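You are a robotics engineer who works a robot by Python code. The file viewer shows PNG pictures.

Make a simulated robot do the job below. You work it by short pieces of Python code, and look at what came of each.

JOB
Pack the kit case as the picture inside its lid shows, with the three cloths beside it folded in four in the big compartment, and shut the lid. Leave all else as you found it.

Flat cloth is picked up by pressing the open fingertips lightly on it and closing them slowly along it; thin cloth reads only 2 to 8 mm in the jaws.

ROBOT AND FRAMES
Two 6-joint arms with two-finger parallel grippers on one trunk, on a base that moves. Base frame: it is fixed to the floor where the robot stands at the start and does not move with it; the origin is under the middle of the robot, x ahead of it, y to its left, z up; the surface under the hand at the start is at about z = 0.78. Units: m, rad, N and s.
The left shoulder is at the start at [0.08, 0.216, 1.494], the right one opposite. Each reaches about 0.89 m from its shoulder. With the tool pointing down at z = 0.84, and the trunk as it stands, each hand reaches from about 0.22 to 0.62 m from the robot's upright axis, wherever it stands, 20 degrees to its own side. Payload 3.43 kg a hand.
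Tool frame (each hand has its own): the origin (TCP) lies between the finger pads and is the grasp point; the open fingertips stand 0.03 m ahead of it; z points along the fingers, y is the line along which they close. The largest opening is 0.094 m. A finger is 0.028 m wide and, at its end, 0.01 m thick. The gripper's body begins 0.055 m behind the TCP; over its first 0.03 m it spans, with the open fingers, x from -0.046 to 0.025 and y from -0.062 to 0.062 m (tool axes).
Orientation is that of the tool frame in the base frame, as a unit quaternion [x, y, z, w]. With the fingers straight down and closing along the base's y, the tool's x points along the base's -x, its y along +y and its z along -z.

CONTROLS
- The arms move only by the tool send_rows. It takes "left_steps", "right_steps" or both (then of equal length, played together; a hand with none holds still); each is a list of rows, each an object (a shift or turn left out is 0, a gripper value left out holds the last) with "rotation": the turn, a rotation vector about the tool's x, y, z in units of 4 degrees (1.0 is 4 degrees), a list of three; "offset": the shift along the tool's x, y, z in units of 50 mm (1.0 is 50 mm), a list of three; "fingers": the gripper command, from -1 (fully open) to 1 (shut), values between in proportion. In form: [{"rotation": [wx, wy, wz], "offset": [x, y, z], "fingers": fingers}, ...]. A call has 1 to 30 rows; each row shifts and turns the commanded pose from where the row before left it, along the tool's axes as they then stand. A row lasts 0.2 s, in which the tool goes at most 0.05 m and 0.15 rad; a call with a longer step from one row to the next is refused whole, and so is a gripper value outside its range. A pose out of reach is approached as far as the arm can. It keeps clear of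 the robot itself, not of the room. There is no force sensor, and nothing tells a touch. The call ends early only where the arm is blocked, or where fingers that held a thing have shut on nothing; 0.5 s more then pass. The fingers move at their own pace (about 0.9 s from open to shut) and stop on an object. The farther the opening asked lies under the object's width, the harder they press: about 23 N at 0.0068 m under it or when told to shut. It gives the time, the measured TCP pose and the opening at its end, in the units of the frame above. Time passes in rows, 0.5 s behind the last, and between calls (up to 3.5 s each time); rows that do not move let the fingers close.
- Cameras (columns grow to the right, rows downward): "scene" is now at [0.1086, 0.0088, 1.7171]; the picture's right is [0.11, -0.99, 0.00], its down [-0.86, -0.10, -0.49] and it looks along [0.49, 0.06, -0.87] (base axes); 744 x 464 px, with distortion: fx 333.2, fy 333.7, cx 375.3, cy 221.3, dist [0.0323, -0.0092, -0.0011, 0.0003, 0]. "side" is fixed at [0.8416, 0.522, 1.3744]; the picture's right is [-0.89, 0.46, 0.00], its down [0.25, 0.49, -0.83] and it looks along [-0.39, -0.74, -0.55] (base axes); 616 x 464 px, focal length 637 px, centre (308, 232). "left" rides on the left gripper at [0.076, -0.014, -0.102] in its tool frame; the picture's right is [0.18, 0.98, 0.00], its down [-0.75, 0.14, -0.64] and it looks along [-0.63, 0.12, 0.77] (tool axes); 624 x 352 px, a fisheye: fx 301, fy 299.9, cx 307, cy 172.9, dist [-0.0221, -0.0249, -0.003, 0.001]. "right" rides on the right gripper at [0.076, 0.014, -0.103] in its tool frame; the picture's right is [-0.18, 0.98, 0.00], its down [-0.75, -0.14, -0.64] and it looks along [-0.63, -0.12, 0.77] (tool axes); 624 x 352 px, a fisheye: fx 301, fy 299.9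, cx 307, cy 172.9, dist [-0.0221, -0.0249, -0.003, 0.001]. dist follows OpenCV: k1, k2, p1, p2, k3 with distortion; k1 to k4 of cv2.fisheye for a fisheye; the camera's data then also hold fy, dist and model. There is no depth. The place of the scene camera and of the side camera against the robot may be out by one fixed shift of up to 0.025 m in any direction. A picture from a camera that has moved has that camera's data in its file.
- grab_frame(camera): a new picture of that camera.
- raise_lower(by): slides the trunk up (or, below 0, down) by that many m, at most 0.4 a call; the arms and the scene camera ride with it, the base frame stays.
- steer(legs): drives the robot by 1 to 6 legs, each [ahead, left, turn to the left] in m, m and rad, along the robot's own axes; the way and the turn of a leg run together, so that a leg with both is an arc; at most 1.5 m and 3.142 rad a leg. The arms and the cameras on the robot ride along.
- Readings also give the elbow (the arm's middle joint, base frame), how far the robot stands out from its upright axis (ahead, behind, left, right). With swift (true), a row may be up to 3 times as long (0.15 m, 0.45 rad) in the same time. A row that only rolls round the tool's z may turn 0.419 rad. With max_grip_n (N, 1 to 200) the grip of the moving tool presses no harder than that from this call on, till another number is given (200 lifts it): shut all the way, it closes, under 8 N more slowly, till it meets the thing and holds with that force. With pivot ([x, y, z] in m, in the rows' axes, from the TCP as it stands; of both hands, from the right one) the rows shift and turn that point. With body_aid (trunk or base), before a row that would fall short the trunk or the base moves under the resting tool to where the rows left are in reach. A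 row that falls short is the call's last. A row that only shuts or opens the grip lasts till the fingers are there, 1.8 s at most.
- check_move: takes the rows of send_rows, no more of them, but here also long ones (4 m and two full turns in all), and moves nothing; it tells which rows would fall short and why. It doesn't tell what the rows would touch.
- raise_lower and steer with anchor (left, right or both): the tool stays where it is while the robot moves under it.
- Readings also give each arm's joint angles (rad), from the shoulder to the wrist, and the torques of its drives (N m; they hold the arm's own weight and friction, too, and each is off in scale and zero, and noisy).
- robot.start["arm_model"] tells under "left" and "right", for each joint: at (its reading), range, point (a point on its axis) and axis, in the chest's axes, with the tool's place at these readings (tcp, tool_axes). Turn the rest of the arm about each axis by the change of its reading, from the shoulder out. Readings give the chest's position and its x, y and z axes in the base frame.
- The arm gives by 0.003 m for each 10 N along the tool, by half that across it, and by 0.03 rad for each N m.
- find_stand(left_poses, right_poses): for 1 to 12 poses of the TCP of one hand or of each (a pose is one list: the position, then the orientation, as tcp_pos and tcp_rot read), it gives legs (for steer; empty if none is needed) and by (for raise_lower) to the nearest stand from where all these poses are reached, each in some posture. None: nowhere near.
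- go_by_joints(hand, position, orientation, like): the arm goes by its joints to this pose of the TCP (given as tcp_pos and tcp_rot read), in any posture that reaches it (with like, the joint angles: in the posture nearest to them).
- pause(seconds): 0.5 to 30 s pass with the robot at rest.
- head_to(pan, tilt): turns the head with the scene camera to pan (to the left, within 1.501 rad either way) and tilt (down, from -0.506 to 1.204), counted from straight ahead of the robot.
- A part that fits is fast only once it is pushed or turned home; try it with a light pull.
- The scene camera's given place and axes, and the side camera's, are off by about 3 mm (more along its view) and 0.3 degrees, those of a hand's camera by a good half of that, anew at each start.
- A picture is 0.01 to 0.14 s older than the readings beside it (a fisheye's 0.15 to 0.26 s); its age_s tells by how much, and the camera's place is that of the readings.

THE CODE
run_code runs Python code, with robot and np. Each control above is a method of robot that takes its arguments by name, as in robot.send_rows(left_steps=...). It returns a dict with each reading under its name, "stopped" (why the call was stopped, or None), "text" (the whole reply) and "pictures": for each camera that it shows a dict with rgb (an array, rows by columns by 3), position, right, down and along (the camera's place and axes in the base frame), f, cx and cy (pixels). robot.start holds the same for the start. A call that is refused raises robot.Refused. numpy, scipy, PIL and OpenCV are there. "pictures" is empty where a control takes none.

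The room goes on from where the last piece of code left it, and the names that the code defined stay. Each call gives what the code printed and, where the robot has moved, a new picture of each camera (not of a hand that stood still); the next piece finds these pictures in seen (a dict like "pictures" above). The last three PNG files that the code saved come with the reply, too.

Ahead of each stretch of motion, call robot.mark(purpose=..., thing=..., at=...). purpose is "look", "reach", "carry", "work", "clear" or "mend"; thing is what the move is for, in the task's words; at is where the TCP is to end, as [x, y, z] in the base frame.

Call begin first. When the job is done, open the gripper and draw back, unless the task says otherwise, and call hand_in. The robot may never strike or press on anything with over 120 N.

Request:
begin()

```text
The code runs in /workdir/runs/start0.
time_s: 0.0
left_tcp_pos: [0.5882, 0.248, 1.0654]
left_tcp_rot: [-0.001, 1.0, 0.001, 0.0]
left_finger_gap: 0.094
left_joint angles: [0.063, 0.478, 0.0, 1.466, -0.002, -1.944, -0.063]
left_joint torques: [0.8, 18.9, 0.45, 10.25, 0.18, 0.24, -0.07]
left_elbow: [0.279, 0.228, 1.189]
right_tcp_pos: [0.4645, -0.1873, 1.031]
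right_tcp_rot: [0.002, 1.0, -0.001, 0.0]
right_finger_gap: 0.094
right_joint angles: [-0.073, 0.122, 0.0, 1.876, -0.002, -1.997, 0.077]
right_joint torques: [0.62, 10.59, 0.8, 4.32, 0.01, -0.02, -0.19]
right_elbow: [0.161, -0.21, 1.139]
trunk travel left (down, up): [-0.825, 0.015]
robot x, y, heading: [0.0009, -0.0011, -0.002]
stands out: [0.63, 0.33, 0.31, 0.3]
chest position: [0.0004, 0.0, 1.4936]
chest axes: [[1.0, 0.0, -0.0002], [0.0, 1.0, 0.0], [0.0002, 0.0, 1.0]]
head pan, tilt: [0.112, 1.052]
at 0 s; pictures: scene, right, left, side
```

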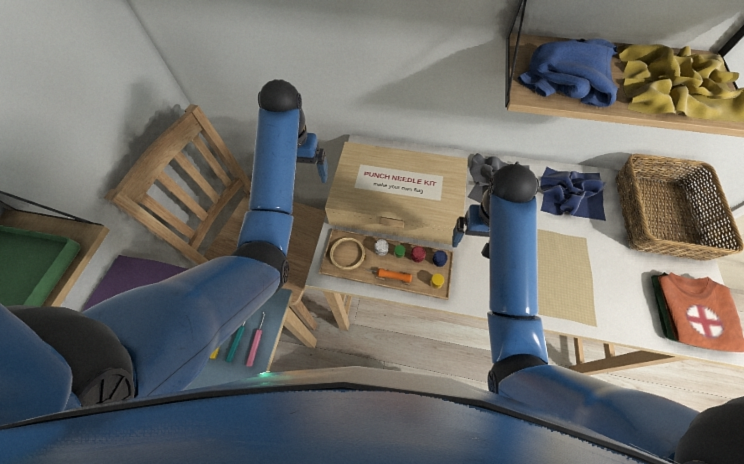

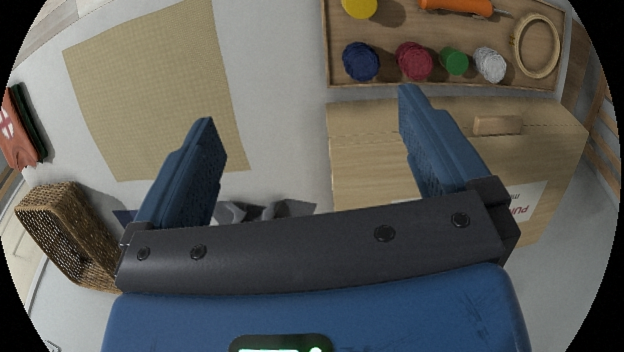

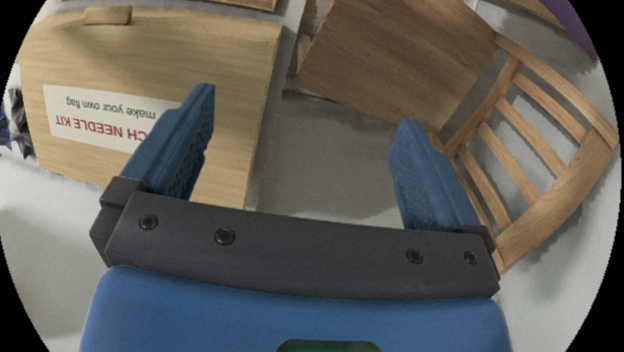

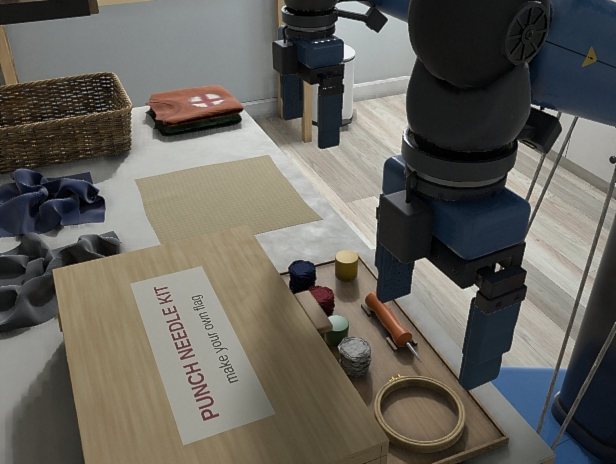

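```python
import numpy as np, cv2, json, os
from PIL import Image
from scipy.spatial.transform import Rotation as R
print(os.getcwd(), os.listdir('.'))
print(robot.start.keys())
for k,v in robot.start['pictures'].items():
    print(k,{a:(b if a!='rgb' else b.shape) for a,b in v.items()})
print(robot.start['arm_model'])
print(robot.start['text'])
def crop(p,box,s,name):
    im=Image.fromarray(p['rgb'] if isinstance(p,dict) else p).crop(box)
    im=im.resize((int(im.width*s),int(im.height*s)),Image.LANCZOS); im.save(name)
P0=robot.start['pictures']
crop(P0['scene'],(290,110,744,380),3.4,'a.png')
crop(P0['side'],(0,0,616,464),2.2,'b.png')
crop(P0['right'],(0,0,624,352),2.4,'c.png')
```

```text
/workdir/runs/start0 ['now.json', '.link', '.new', '.mark', '.shown', 'printed.txt', 'pics']
dict_keys(['stopped', 'text', 'time_s', 'left_tcp_pos', 'left_tcp_rot', 'left_finger_gap', 'left_joint angles', 'left_joint torques', 'left_elbow', 'right_tcp_pos', 'right_tcp_rot', 'right_finger_gap', 'right_joint angles', 'right_joint torques', 'right_elbow', 'trunk travel left (down, up)', 'robot x, y, heading', 'stands out', 'chest position', 'chest axes', 'head pan, tilt', 'pictures', 'arm_model'])
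scene {'position': array([0.1086, 0.0088, 1.7171]), 'right': array([ 0.1116, -0.9938,  0.    ]), 'down': array([-0.8637, -0.097 , -0.4946]), 'along': array([ 0.4915,  0.0552, -0.8691]), 'f': 333.2, 'cx': 375.3, 'cy': 221.3, 'fy': 333.7, 'dist': array([ 0.0323, -0.0092, -0.0011,  0.0003,  0.    ]), 'model': 'radial', 'age_s': 0.027, 'rgb': (464, 744, 3)}
right {'position': array([ 0.3881, -0.1722,  1.1336]), 'right': array([ 0.1873,  0.9823, -0.0023]), 'down': array([ 0.7532, -0.1421,  0.6424]), 'along': array([ 0.6307, -0.1221, -0.7664]), 'f': 301.0, 'cx': 307.0, 'cy': 172.9, 'fy': 299.9, 'dist': array([-0.0221, -0.0249, -0.003 ,  0.001 ]), 'model': 'fisheye', 'age_s': 0.203, 'rgb': (352, 624, 3)}
left {'position': array([0.5122, 0.2333, 1.1673]), 'right': array([-1.854e-01,  9.826e-01, -1.000e-04]), 'down': array([0.7536, 0.1423, 0.6417]), 'along': array([ 0.6306,  0.119 , -0.767 ]), 'f': 301.0, 'cx': 307.0, 'cy': 172.9, 'fy': 299.9, 'dist': array([-0.0221, -0.0249, -0.003 ,  0.001 ]), 'model': 'fisheye', 'age_s': 0.221, 'rgb': (352, 624, 3)}
side {'position': array([0.8416, 0.522 , 1.3744]), 'right': array([-0.8872,  0.4614,  0.    ]), 'down': array([ 0.2542,  0.4888, -0.8345]), 'along': array([-0.385 , -0.7404, -0.5509]), 'f': 637.4, 'cx': 308.0, 'cy': 232.0, 'age_s': 0.066, 'rgb': (464, 616, 3)}
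{'left': {'at': [0.06318, 0.47874, 0.0, 1.46608, -0.00122, -1.94447, -0.06266], 'range': [[-1.8675, 1.8675], [-1.15192, 2.16421], [0.0, 0.0], [0.03491, 2.56563], [-2.86234, 2.86234], [-2.00713, 2.00713], [-3.00197, 3.00197]], 'point': [[0.0796, 0.2156, 0.1021], [0.0796, 0.2156, 0.0002], [0.1297, 0.2188, -0.0963], [0.2791, 0.2282, -0.3044], [0.387, 0.235, -0.3017], [0.5876, 0.2477, -0.2227], [0.5877, 0.2478, -0.2927]], 'axis': [[-0.0002, 0.0, 1.0], [0.0631, -0.998, 0.0], [0.0, 0.0, 0.0], [0.0631, -0.998, 0.0], [-0.9289, -0.0587, -0.3655], [0.0635, -0.998, -0.0011], [-0.0004, -0.0012, 1.0]], 'slides': [False, False, False, False, False, False, False], 'tcp': [0.5877, 0.248, -0.4277], 'tool_axes': [[-1.0, -0.0009, -0.0004], [-0.0009, 1.0, 0.0012], [0.0004, 0.0012, -1.0]]}, 'right': {'at': [-0.07418, 0.12182, 0.0, 1.87571, -0.0014, -1.99718, 0.07749], 'range': [[-1.8675, 1.8675], [-1.15192, 2.16421], [0.0, 0.0], [0.03491, 2.56563], [-2.86234, 2.86234], [-2.00713, 2.00713], [-3.00197, 3.00197]], 'point': [[0.0796, -0.2156, 0.1021], [0.0796, -0.2156, 0.0002], [0.0929, -0.2147, -0.1077], [0.1603, -0.2097, -0.355], [0.2678, -0.2017, -0.3466], [0.4638, -0.1871, -0.2572], [0.4639, -0.1872, -0.3272]], 'axis': [[0.0002, 0.0, -1.0], [0.074, -0.9973, 0.0], [0.0, 0.0, 0.0], [0.074, -0.9973, 0.0], [0.9077, 0.0674, 0.4142], [0.0735, -0.9973, 0.0012], [0.0007, -0.0012, -1.0]], 'slides': [False, False, False, False, False, False, False], 'tcp': [0.464, -0.1874, -0.4622], 'tool_axes': [[-1.0, 0.0039, -0.0007], [0.0039, 1.0, -0.0012], [0.0007, -0.0012, -1.0]]}}
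time_s: 0.0
left_tcp_pos: [0.5882, 0.248, 1.0654]
left_tcp_rot: [-0.001, 1.0, 0.001, 0.0]
left_finger_gap: 0.094
left_joint angles: [0.063, 0.478, 0.0, 1.466, -0.002, -1.944, -0.063]
left_joint torques: [0.8, 18.9, 0.45, 10.25, 0.18, 0.24, -0.07]
left_elbow: [0.279, 0.228, 1.189]
right_tcp_pos: [0.4645, -0.1873, 1.031]
right_tcp_rot: [0.002, 1.0, -0.001, 0.0]
right_finger_gap: 0.094
right_joint angles: [-0.073, 0.122, 0.0, 1.876, -0.002, -1.997, 0.077]
right_joint torques: [0.62, 10.59, 0.8, 4.32, 0.01, -0.02, -0.19]
right_elbow: [0.161, -0.21, 1.139]
trunk travel left (down, up): [-0.825, 0.015]
robot x, y, heading: [0.0009, -0.0011, -0.002]
stands out: [0.63, 0.33, 0.31, 0.3]
chest position: [0.0004, 0.0, 1.4936]
chest axes: [[1.0, 0.0, -0.0002], [0.0, 1.0, 0.0], [0.0002, 0.0, 1.0]]
head pan, tilt: [0.112, 1.052]
at 0 s; pictures: a.png, b.png, c.png
```

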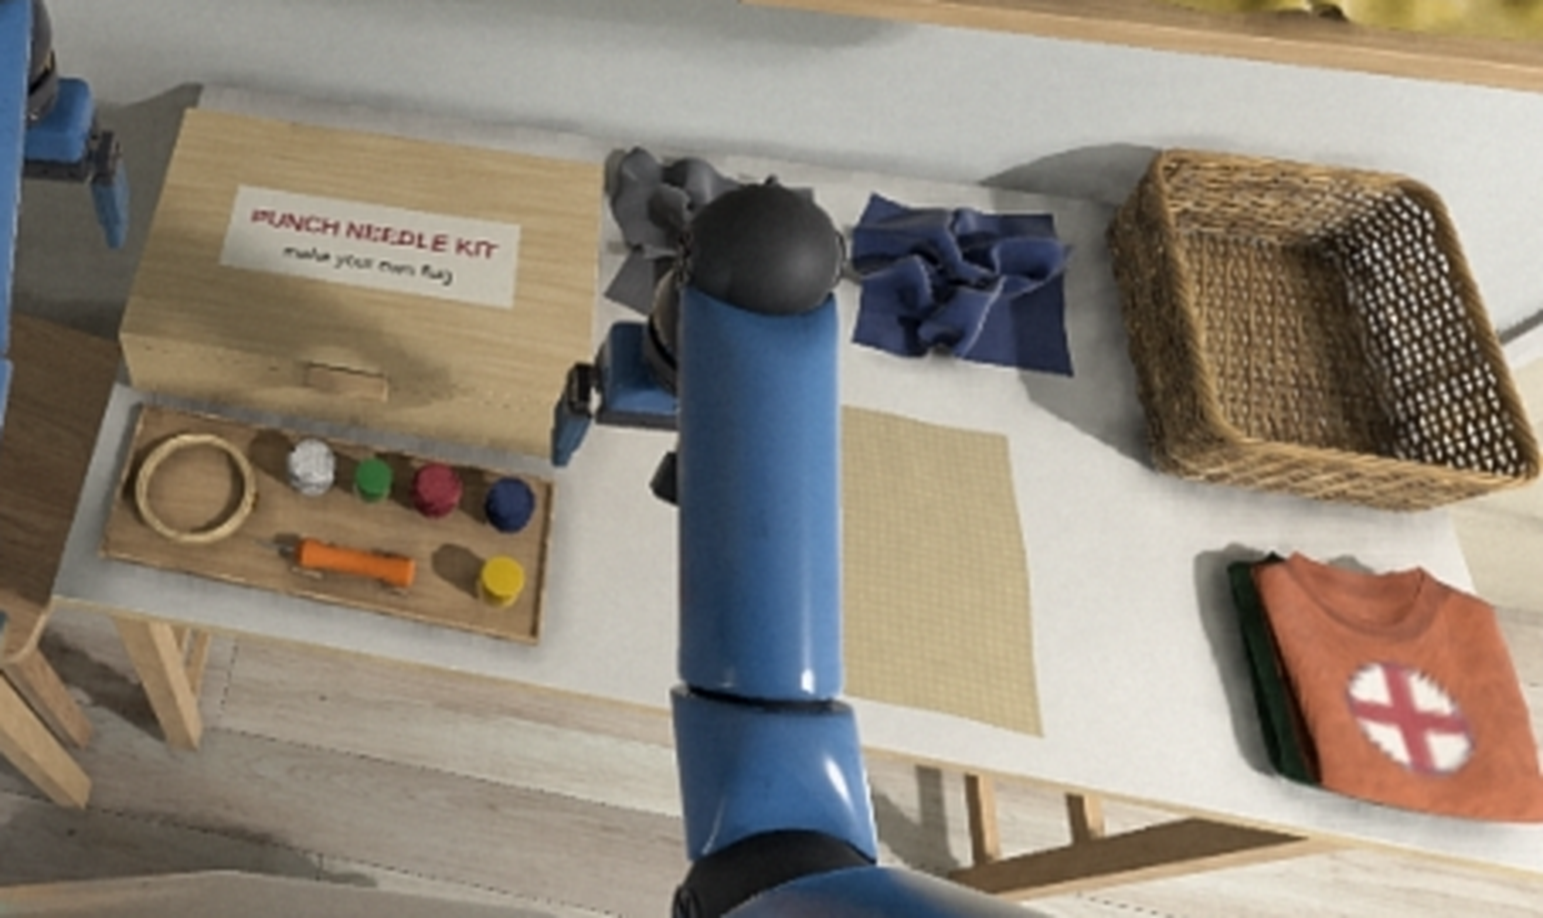

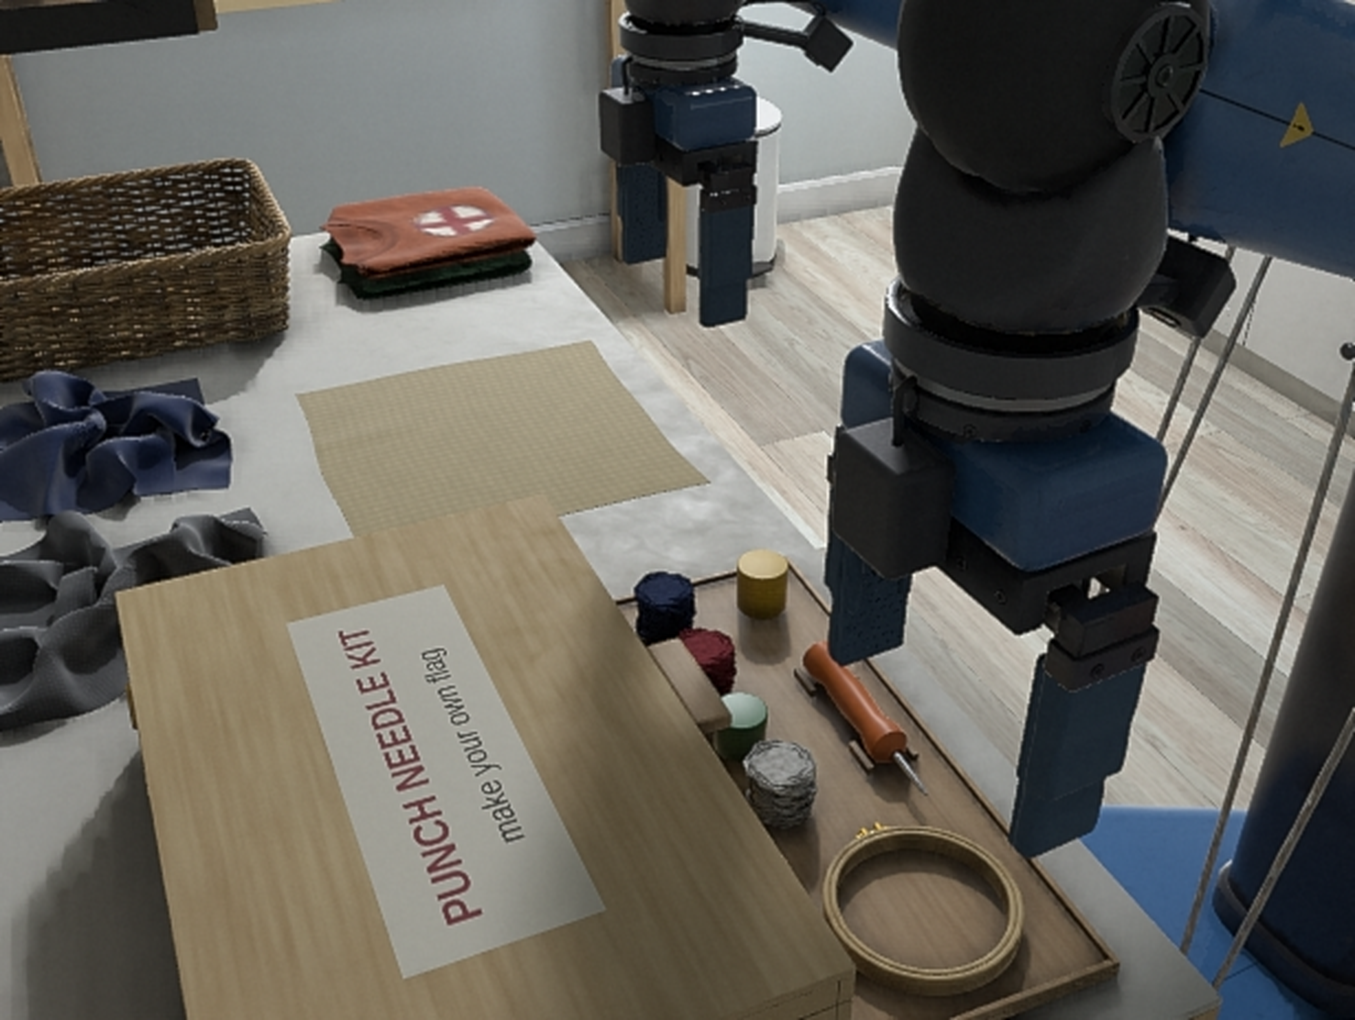

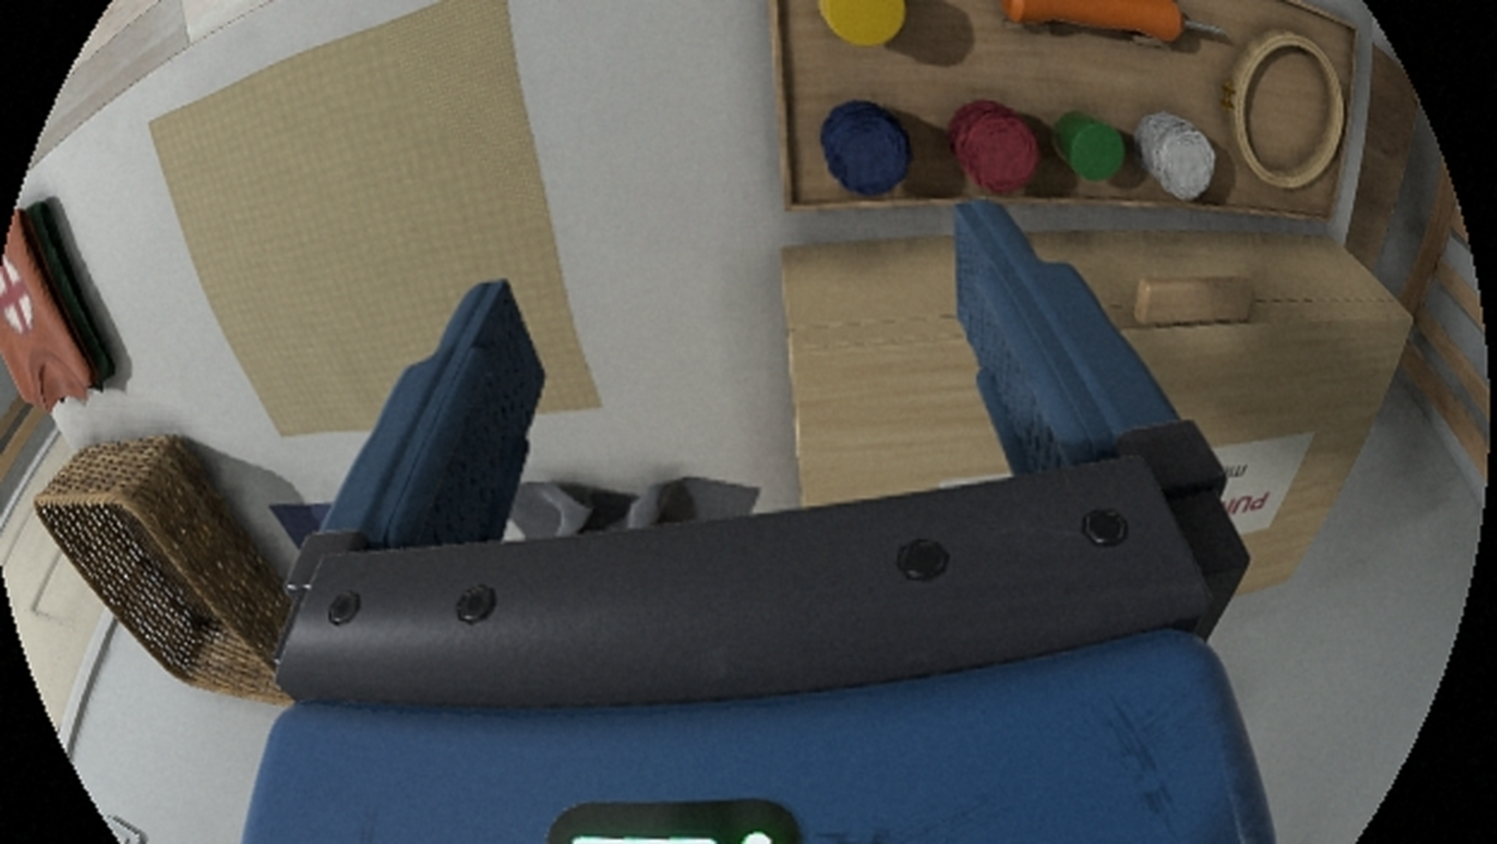

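```python
SH={'scene':np.zeros(3),'side':np.zeros(3),'left':np.zeros(3),'right':np.zeros(3)}
def snap(cam,n=4):
    ps=[robot.grab_frame(camera=cam)['pictures'][cam] for _ in range(n)]
    p=dict(ps[-1]); p['rgb']=np.mean([q['rgb'].astype(float) for q in ps],0).round().astype(np.uint8); p['cam']=cam
    return p
def KD(p):
    return np.array([[p['f'],0,p['cx']],[0,p.get('fy',p['f']),p['cy']],[0,0,1.]]), np.array(p.get('dist',np.zeros(5)),float)
def Rm(p): return np.array([p['right'],p['down'],p['along']],float)
def cpos(p): return np.array(p['position'])+SH[p['cam']]
def ray(p,uv):
    K,D=KD(p); uv=np.array(uv,float).reshape(-1,1,2)
    if p.get('model')=='fisheye': n=cv2.fisheye.undistortPoints(uv,K,D.reshape(4,1))
    else: n=cv2.undistortPoints(uv,K,D)
    n=n.reshape(-1,2); d=np.c_[n,np.ones(len(n))]@Rm(p)
    return d/np.linalg.norm(d,axis=1,keepdims=True)
def proj(p,X):
    X=np.array(X,float).reshape(-1,3); c=(X-cpos(p))@Rm(p).T; K,D=KD(p)
    if p.get('model')=='fisheye':
        r=np.hypot(c[:,0],c[:,1])+1e-12; th=np.arctan2(r,c[:,2]); td=th*(1+D[0]*th**2+D[1]*th**4+D[2]*th**6+D[3]*th**8)
        return np.c_[K[0,0]*td*c[:,0]/r+K[0,2],K[1,1]*td*c[:,1]/r+K[1,2]]
    x=c[:,0]/c[:,2]; y=c[:,1]/c[:,2]; r2=x*x+y*y
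    k=1+D[0]*r2+D[1]*r2**2+D[4]*r2**3
    xd=x*k+2*D[2]*x*y+D[3]*(r2+2*x*x); yd=y*k+D[2]*(r2+2*y*y)+2*D[3]*x*y
    return np.c_[K[0,0]*xd+K[0,2],K[1,1]*yd+K[1,2]]
def onz(p,uv,z):
    d=ray(p,uv); o=cpos(p); t=(z-o[2])/d[:,2]; r=o+d*t[:,None]
    return r[0] if len(r)==1 else r
def tri(obs):
    A=np.zeros((3,3)); b=np.zeros(3)
    for p,uv in obs:
        d=ray(p,uv)[0]; M=np.eye(3)-np.outer(d,d); A+=M; b+=M@cpos(p)
    X=np.linalg.solve(A,b)
    return X,[np.round(proj(p,X)[0]-uv,1) for p,uv in obs]
def zoom(p,box,s,name,step=10,pts=None,gain=1.0):
    rgb=p['rgb'] if isinstance(p,dict) else p
    x0,y0,x1,y1=box
    im=cv2.resize(rgb[y0:y1,x0:x1],None,fx=s,fy=s,interpolation=cv2.INTER_CUBIC)
    im=np.clip(im.astype(float)*gain,0,255).astype(np.uint8)
    if step:
        for x in range((x0+step-1)//step*step,x1,step):
            X=int((x-x0+.5)*s); cv2.line(im,(X,0),(X,8),(255,0,0),1); cv2.putText(im,str(x),(X-12,20),0,.4,(255,0,0),1)
        for y in range((y0+step-1)//step*step,y1,step):
            Y=int((y-y0+.5)*s); cv2.line(im,(0,Y),(8,Y),(255,0,0),1); cv2.putText(im,str(y),(10,Y+4),0,.4,(255,0,0),1)
    if pts is not None:
        for u,v in np.array(pts).reshape(-1,2): cv2.circle(im,(int((u-x0+.5)*s),int((v-y0+.5)*s)),3,(0,255,255),-1)
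    if name: Image.fromarray(im).save(name)
    return im
def ortho(p,z,xr,yr,res=0.0005,name=None,grid=0.05,gain=1.0):
    # top view: up = +x, left = +y
    xs=np.arange(xr[1],xr[0],-res); ys=np.arange(yr[1],yr[0],-res)
    Y,X=np.meshgrid(ys,xs); uv=proj(p,np.c_[X.ravel(),Y.ravel(),np.full(X.size,z)]).astype(np.float32)
    im=cv2.remap(p['rgb'],uv[:,0].reshape(X.shape),uv[:,1].reshape(X.shape),cv2.INTER_CUBIC)
    im=np.clip(im.astype(float)*gain,0,255).astype(np.uint8)
    if grid:
        for x in np.arange(np.ceil(xr[0]/grid)*grid,xr[1],grid):
            r=int(round((xr[1]-x)/res)); cv2.putText(im,'%.2f'%x,(2,r+4),0,.45,(255,0,0),1)
            for y in np.arange(np.ceil(yr[0]/grid)*grid,yr[1],grid):
                c=int(round((yr[1]-y)/res)); cv2.drawMarker(im,(c,r),(255,0,0),cv2.MARKER_CROSS,7,1)
        for y in np.arange(np.ceil(yr[0]/grid)*grid,yr[1],grid):
            c=int(round((yr[1]-y)/res)); cv2.putText(im,'%.2f'%y,(c-18,12),0,.45,(255,0,0),1)
    if name: Image.fromarray(im).save(name)
    return im
np.set_printoptions(precision=4,suppress=True)
S0={c:snap(c,6) for c in SH}
zoom(S0['scene'],(300,125,490,315),7,'a.png')
zoom(S0['right'],(300,0,610,200),5,'b.png')
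zoom(S0['left'],(0,0,320,220),5,'c.png')
```

```text
at 0 s; pictures: a.png, b.png, c.png
```

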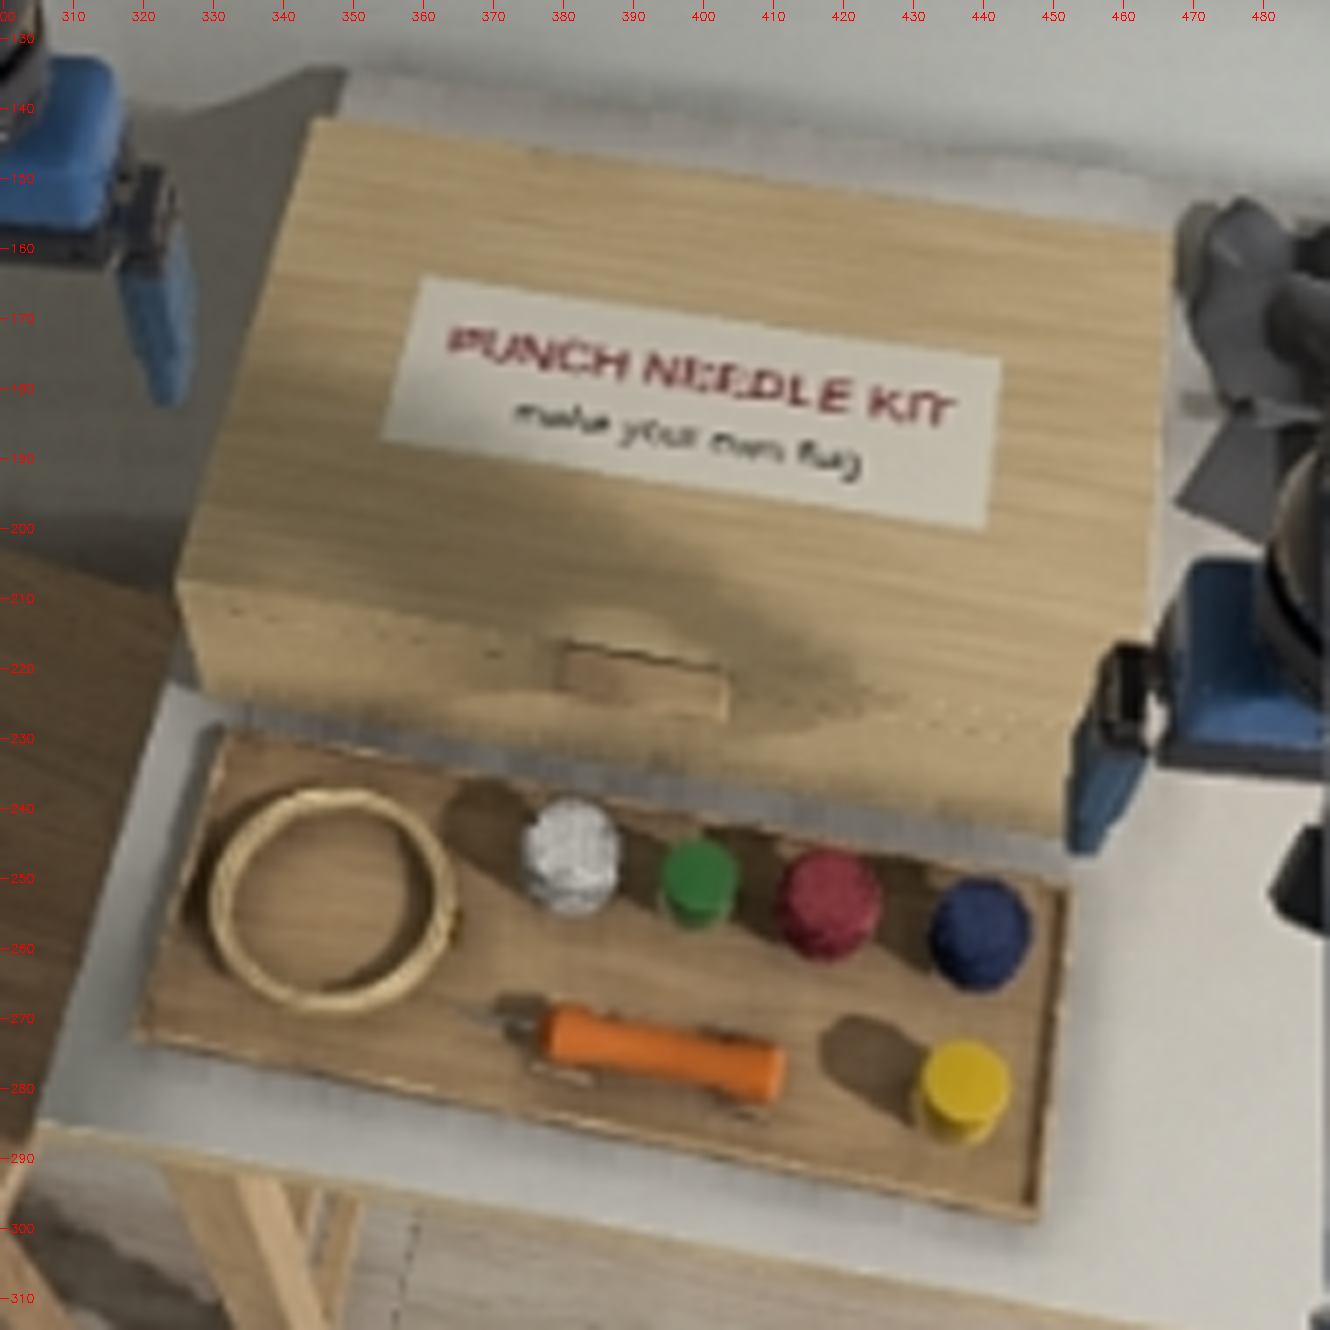

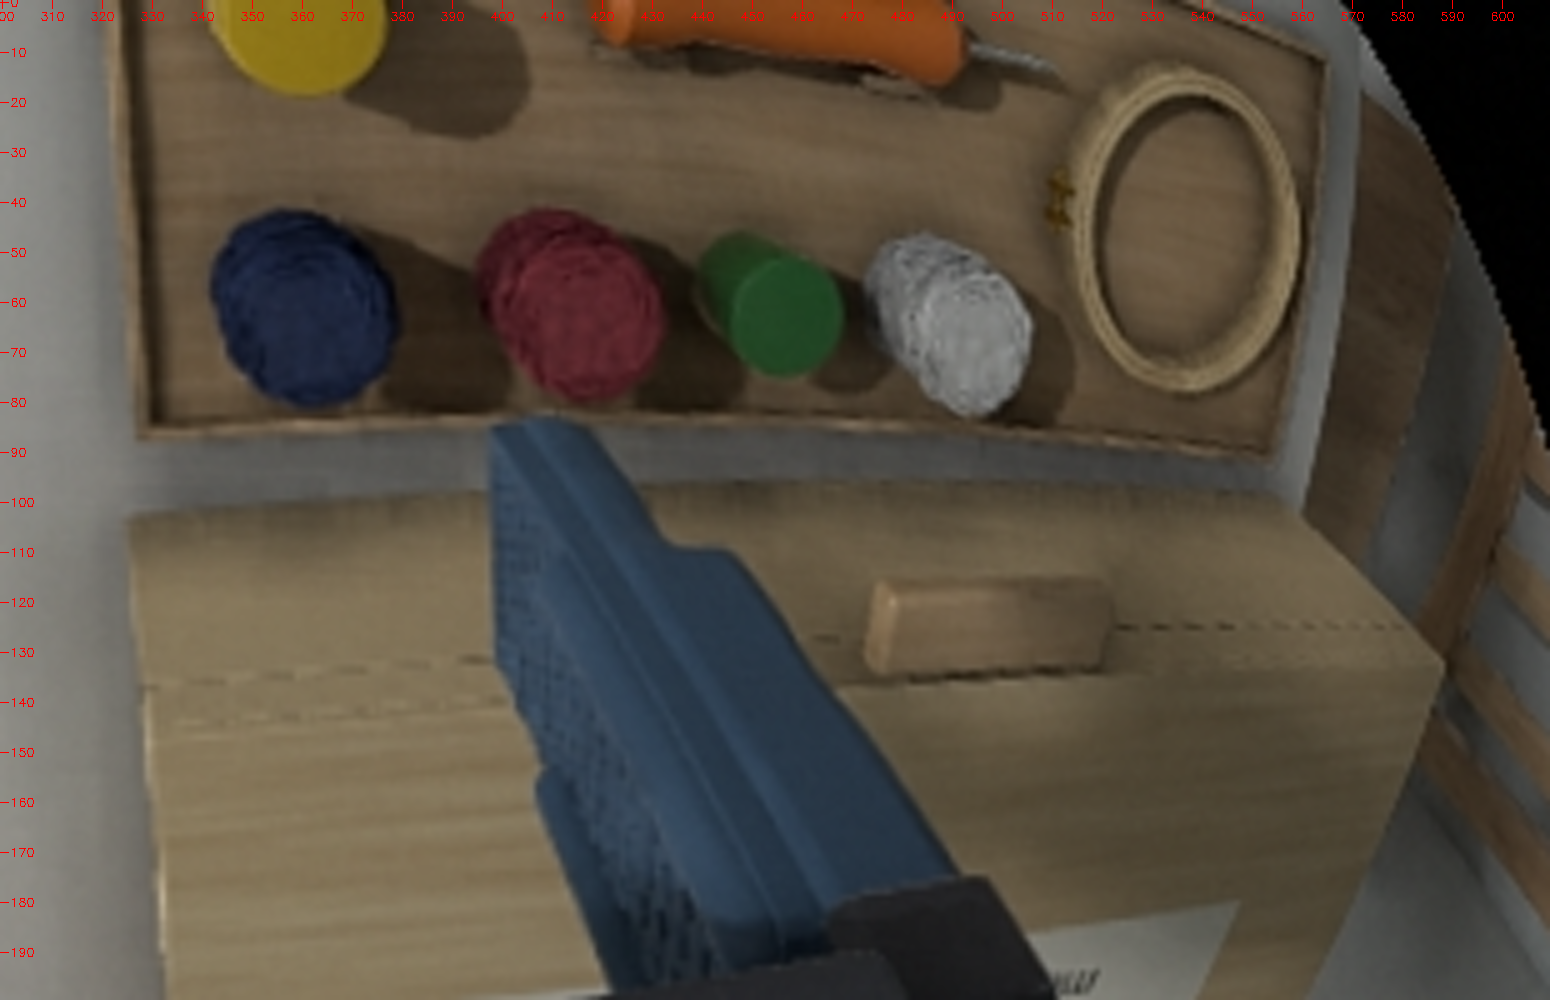

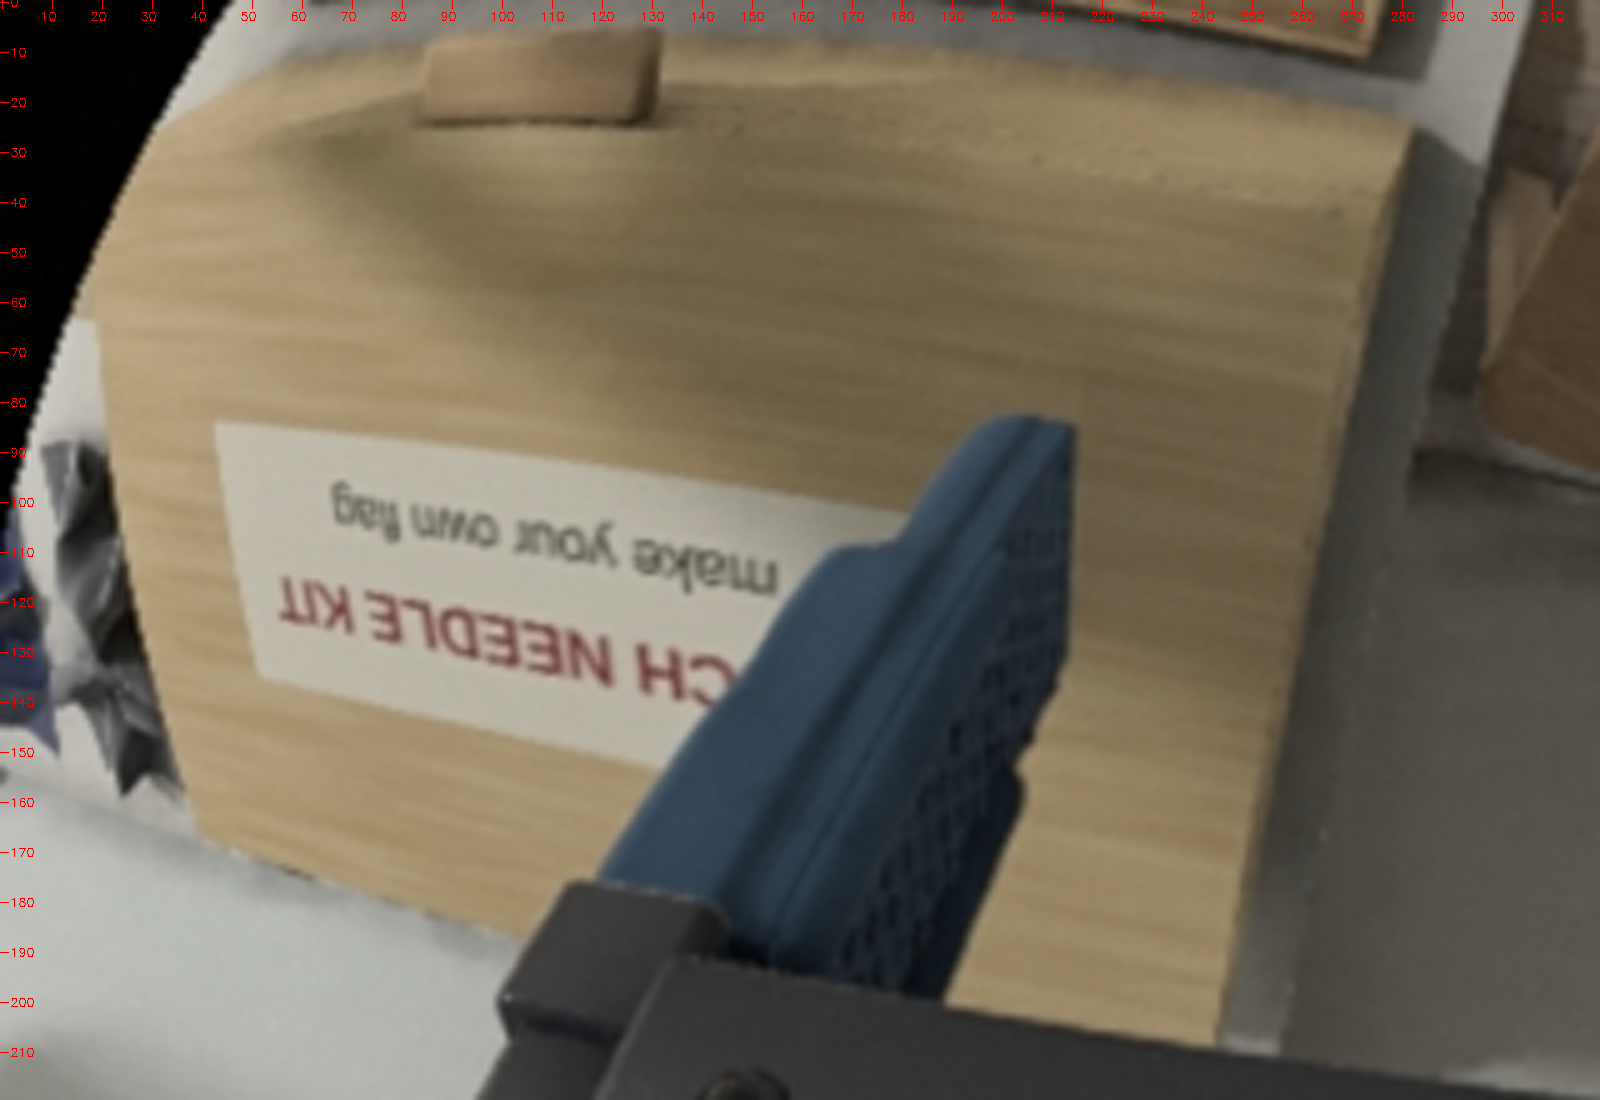

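```python
zoom(S0['side'],(230,220,560,464),4.5,'a.png',gain=1.3)
zoom(S0['side'],(0,140,340,464),4,'b.png',gain=1.3)
zoom(S0['scene'],(455,135,645,345),6,'c.png')
```

```text
at 0 s; pictures: a.png, b.png, c.png
```

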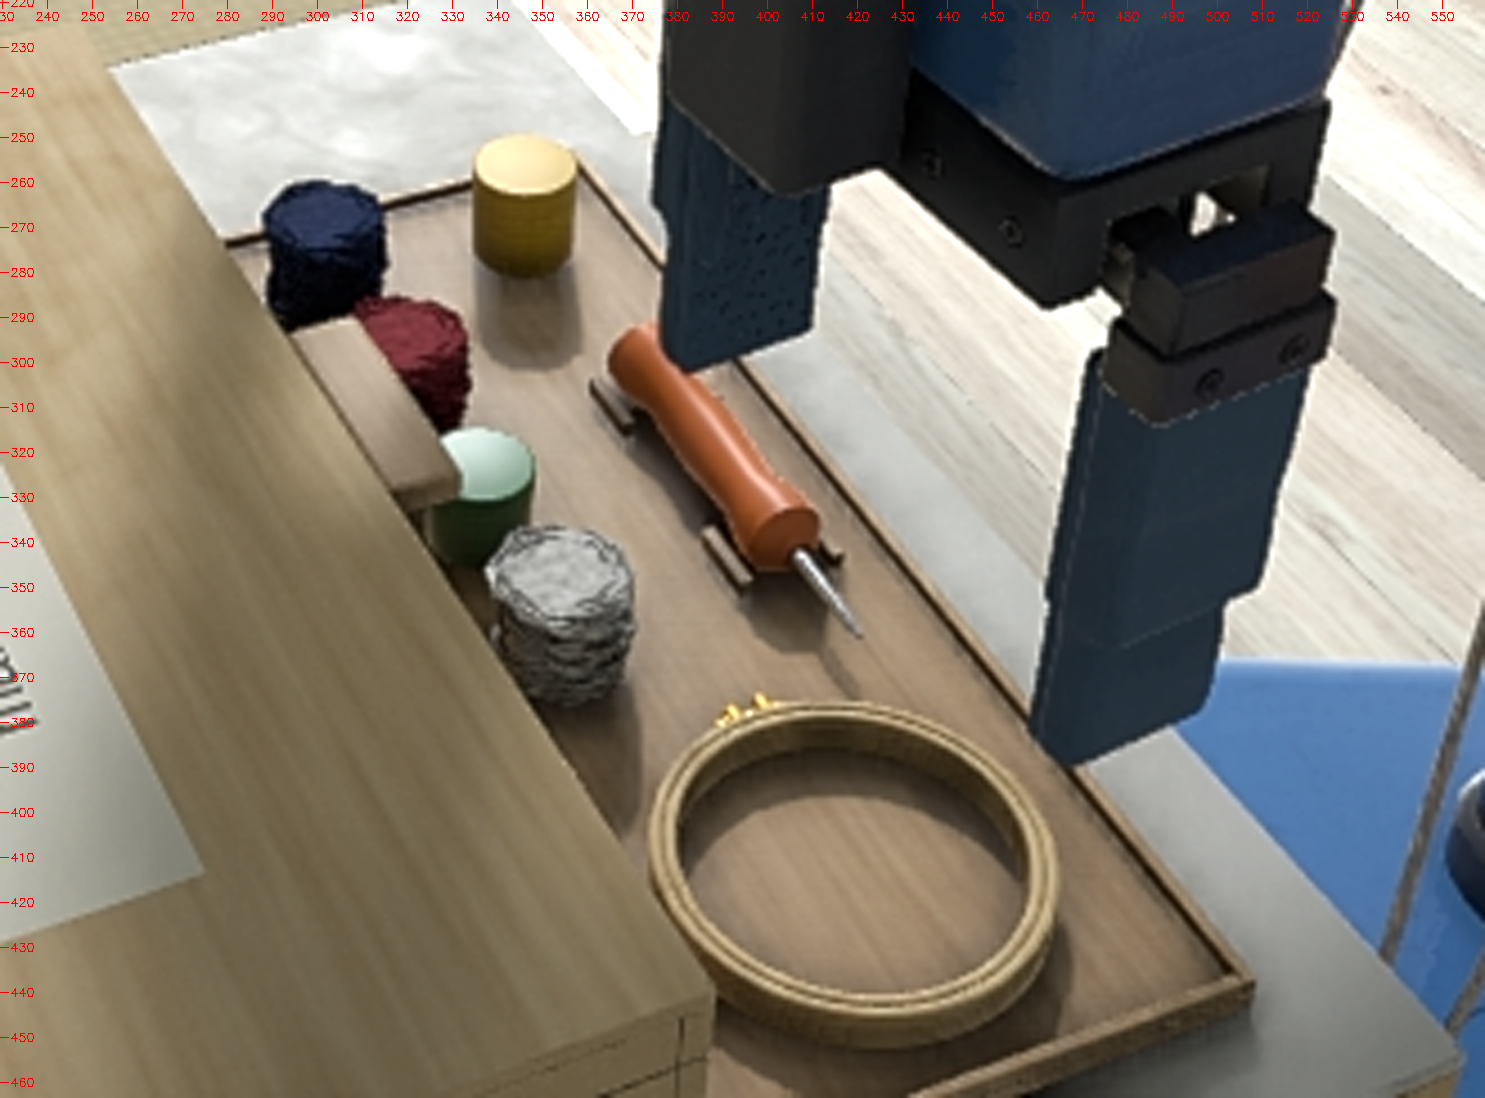

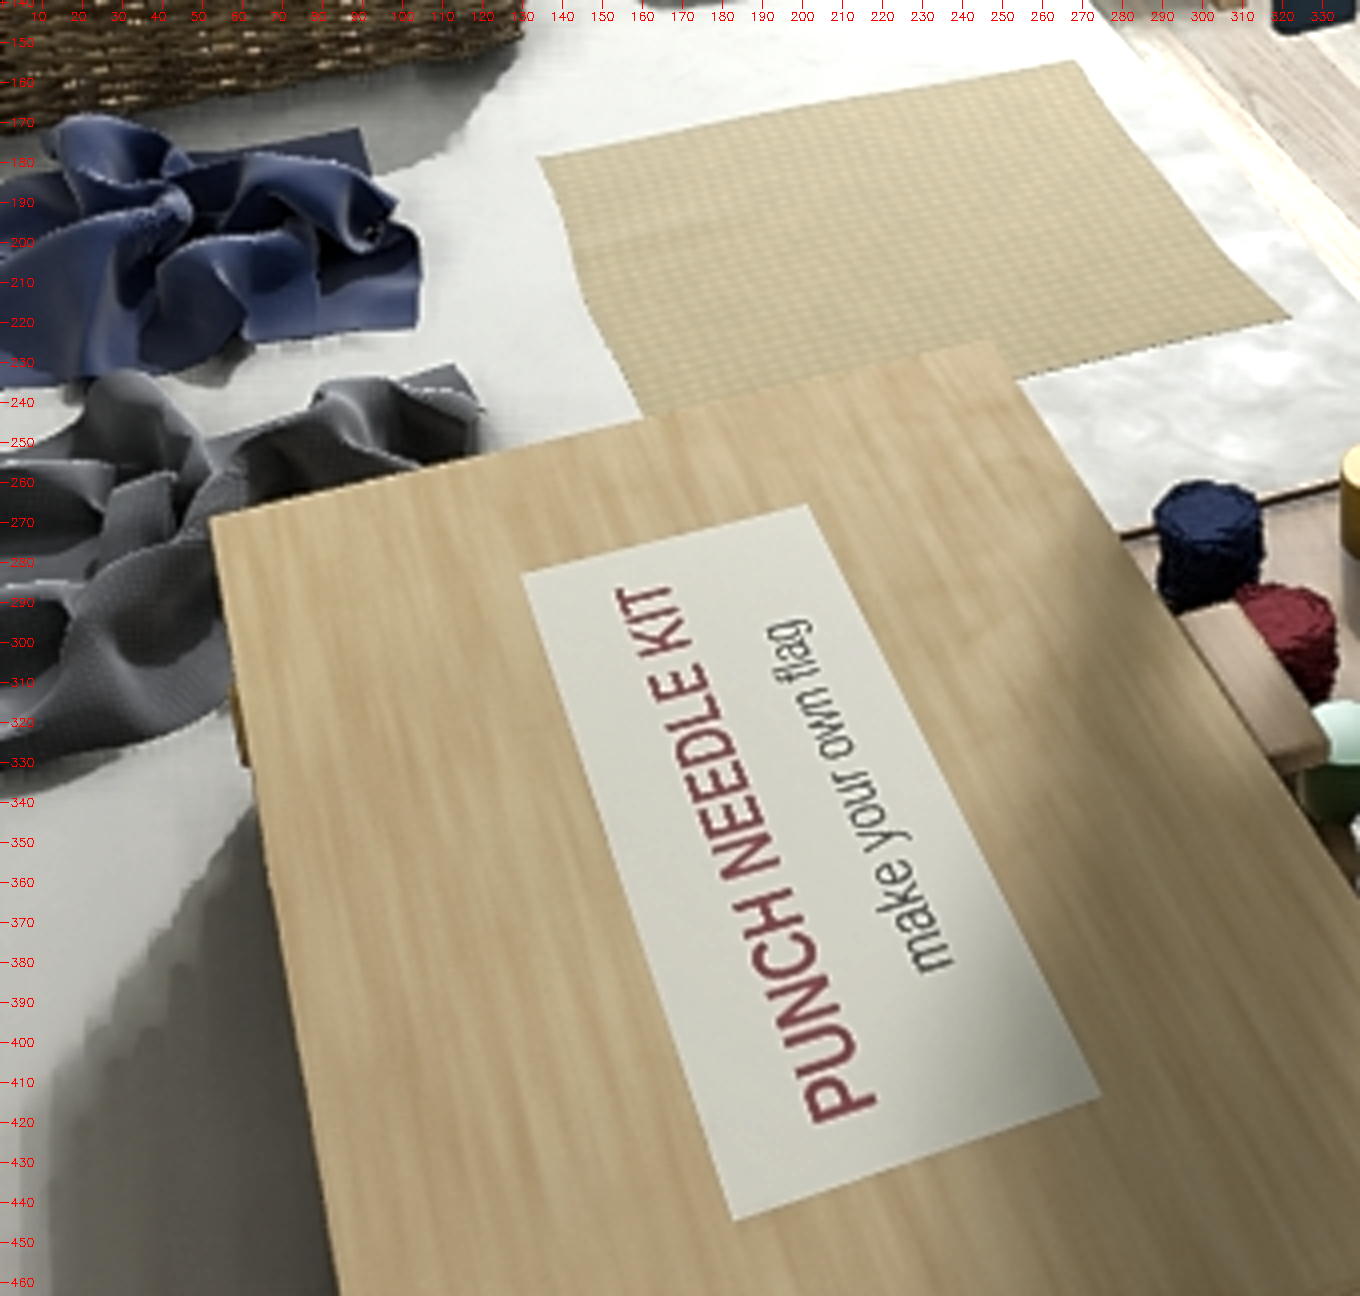

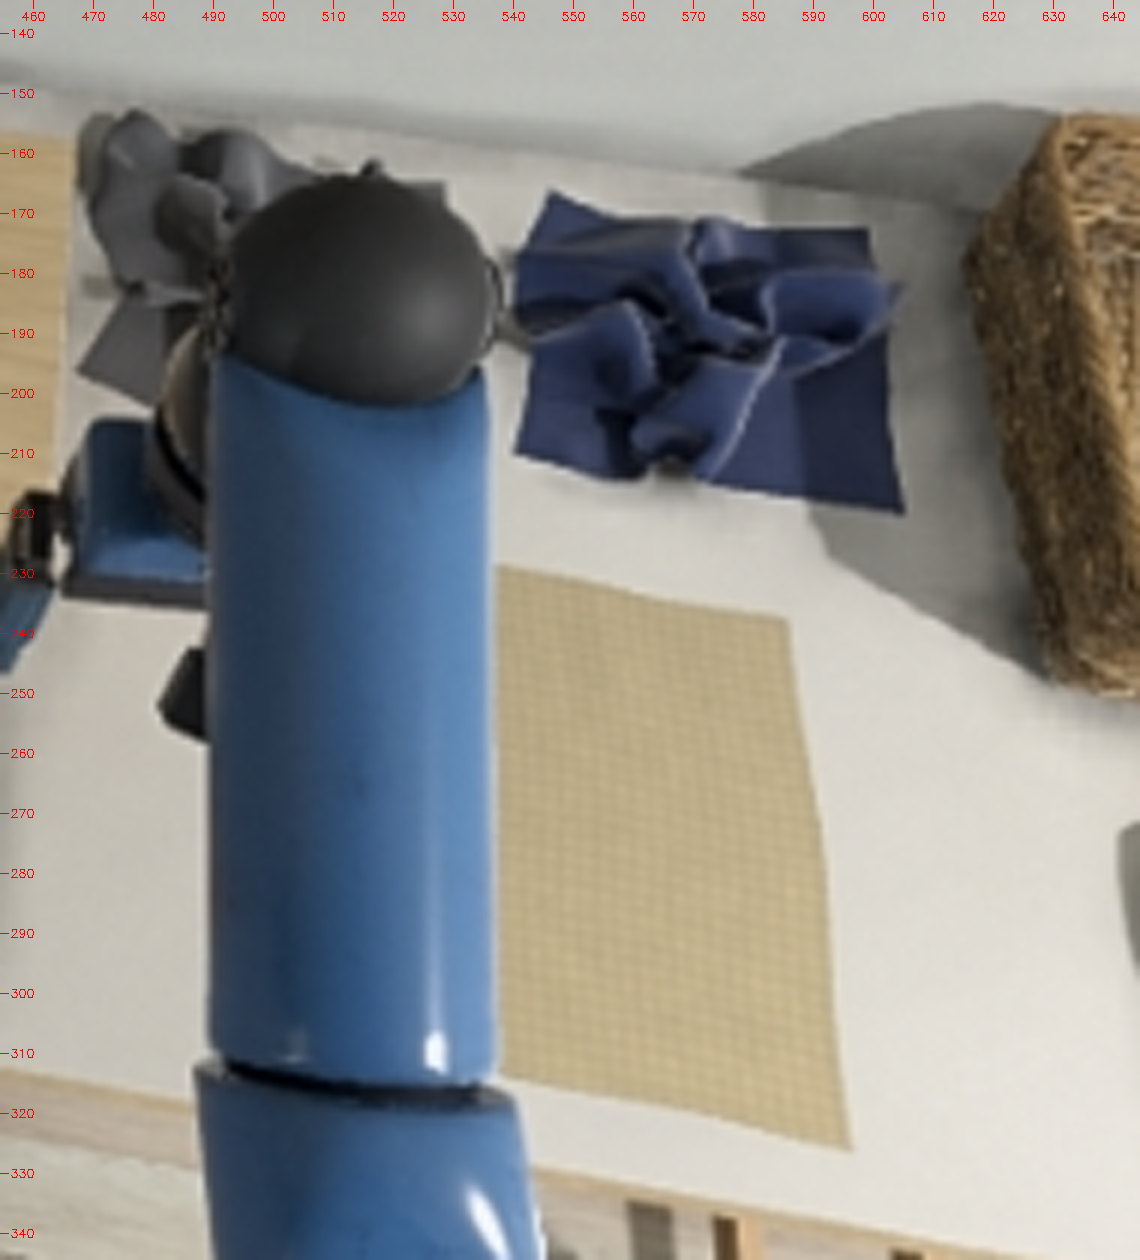

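```python
zoom(S0['right'],(40,0,340,230),5,'a.png',gain=1.3)
zoom(S0['side'],(255,0,616,400),3.2,'b.png',gain=1.8)
zoom(S0['scene'],(440,0,744,200),5,'c.png')
```

```text
at 0 s; pictures: a.png, b.png, c.png
```

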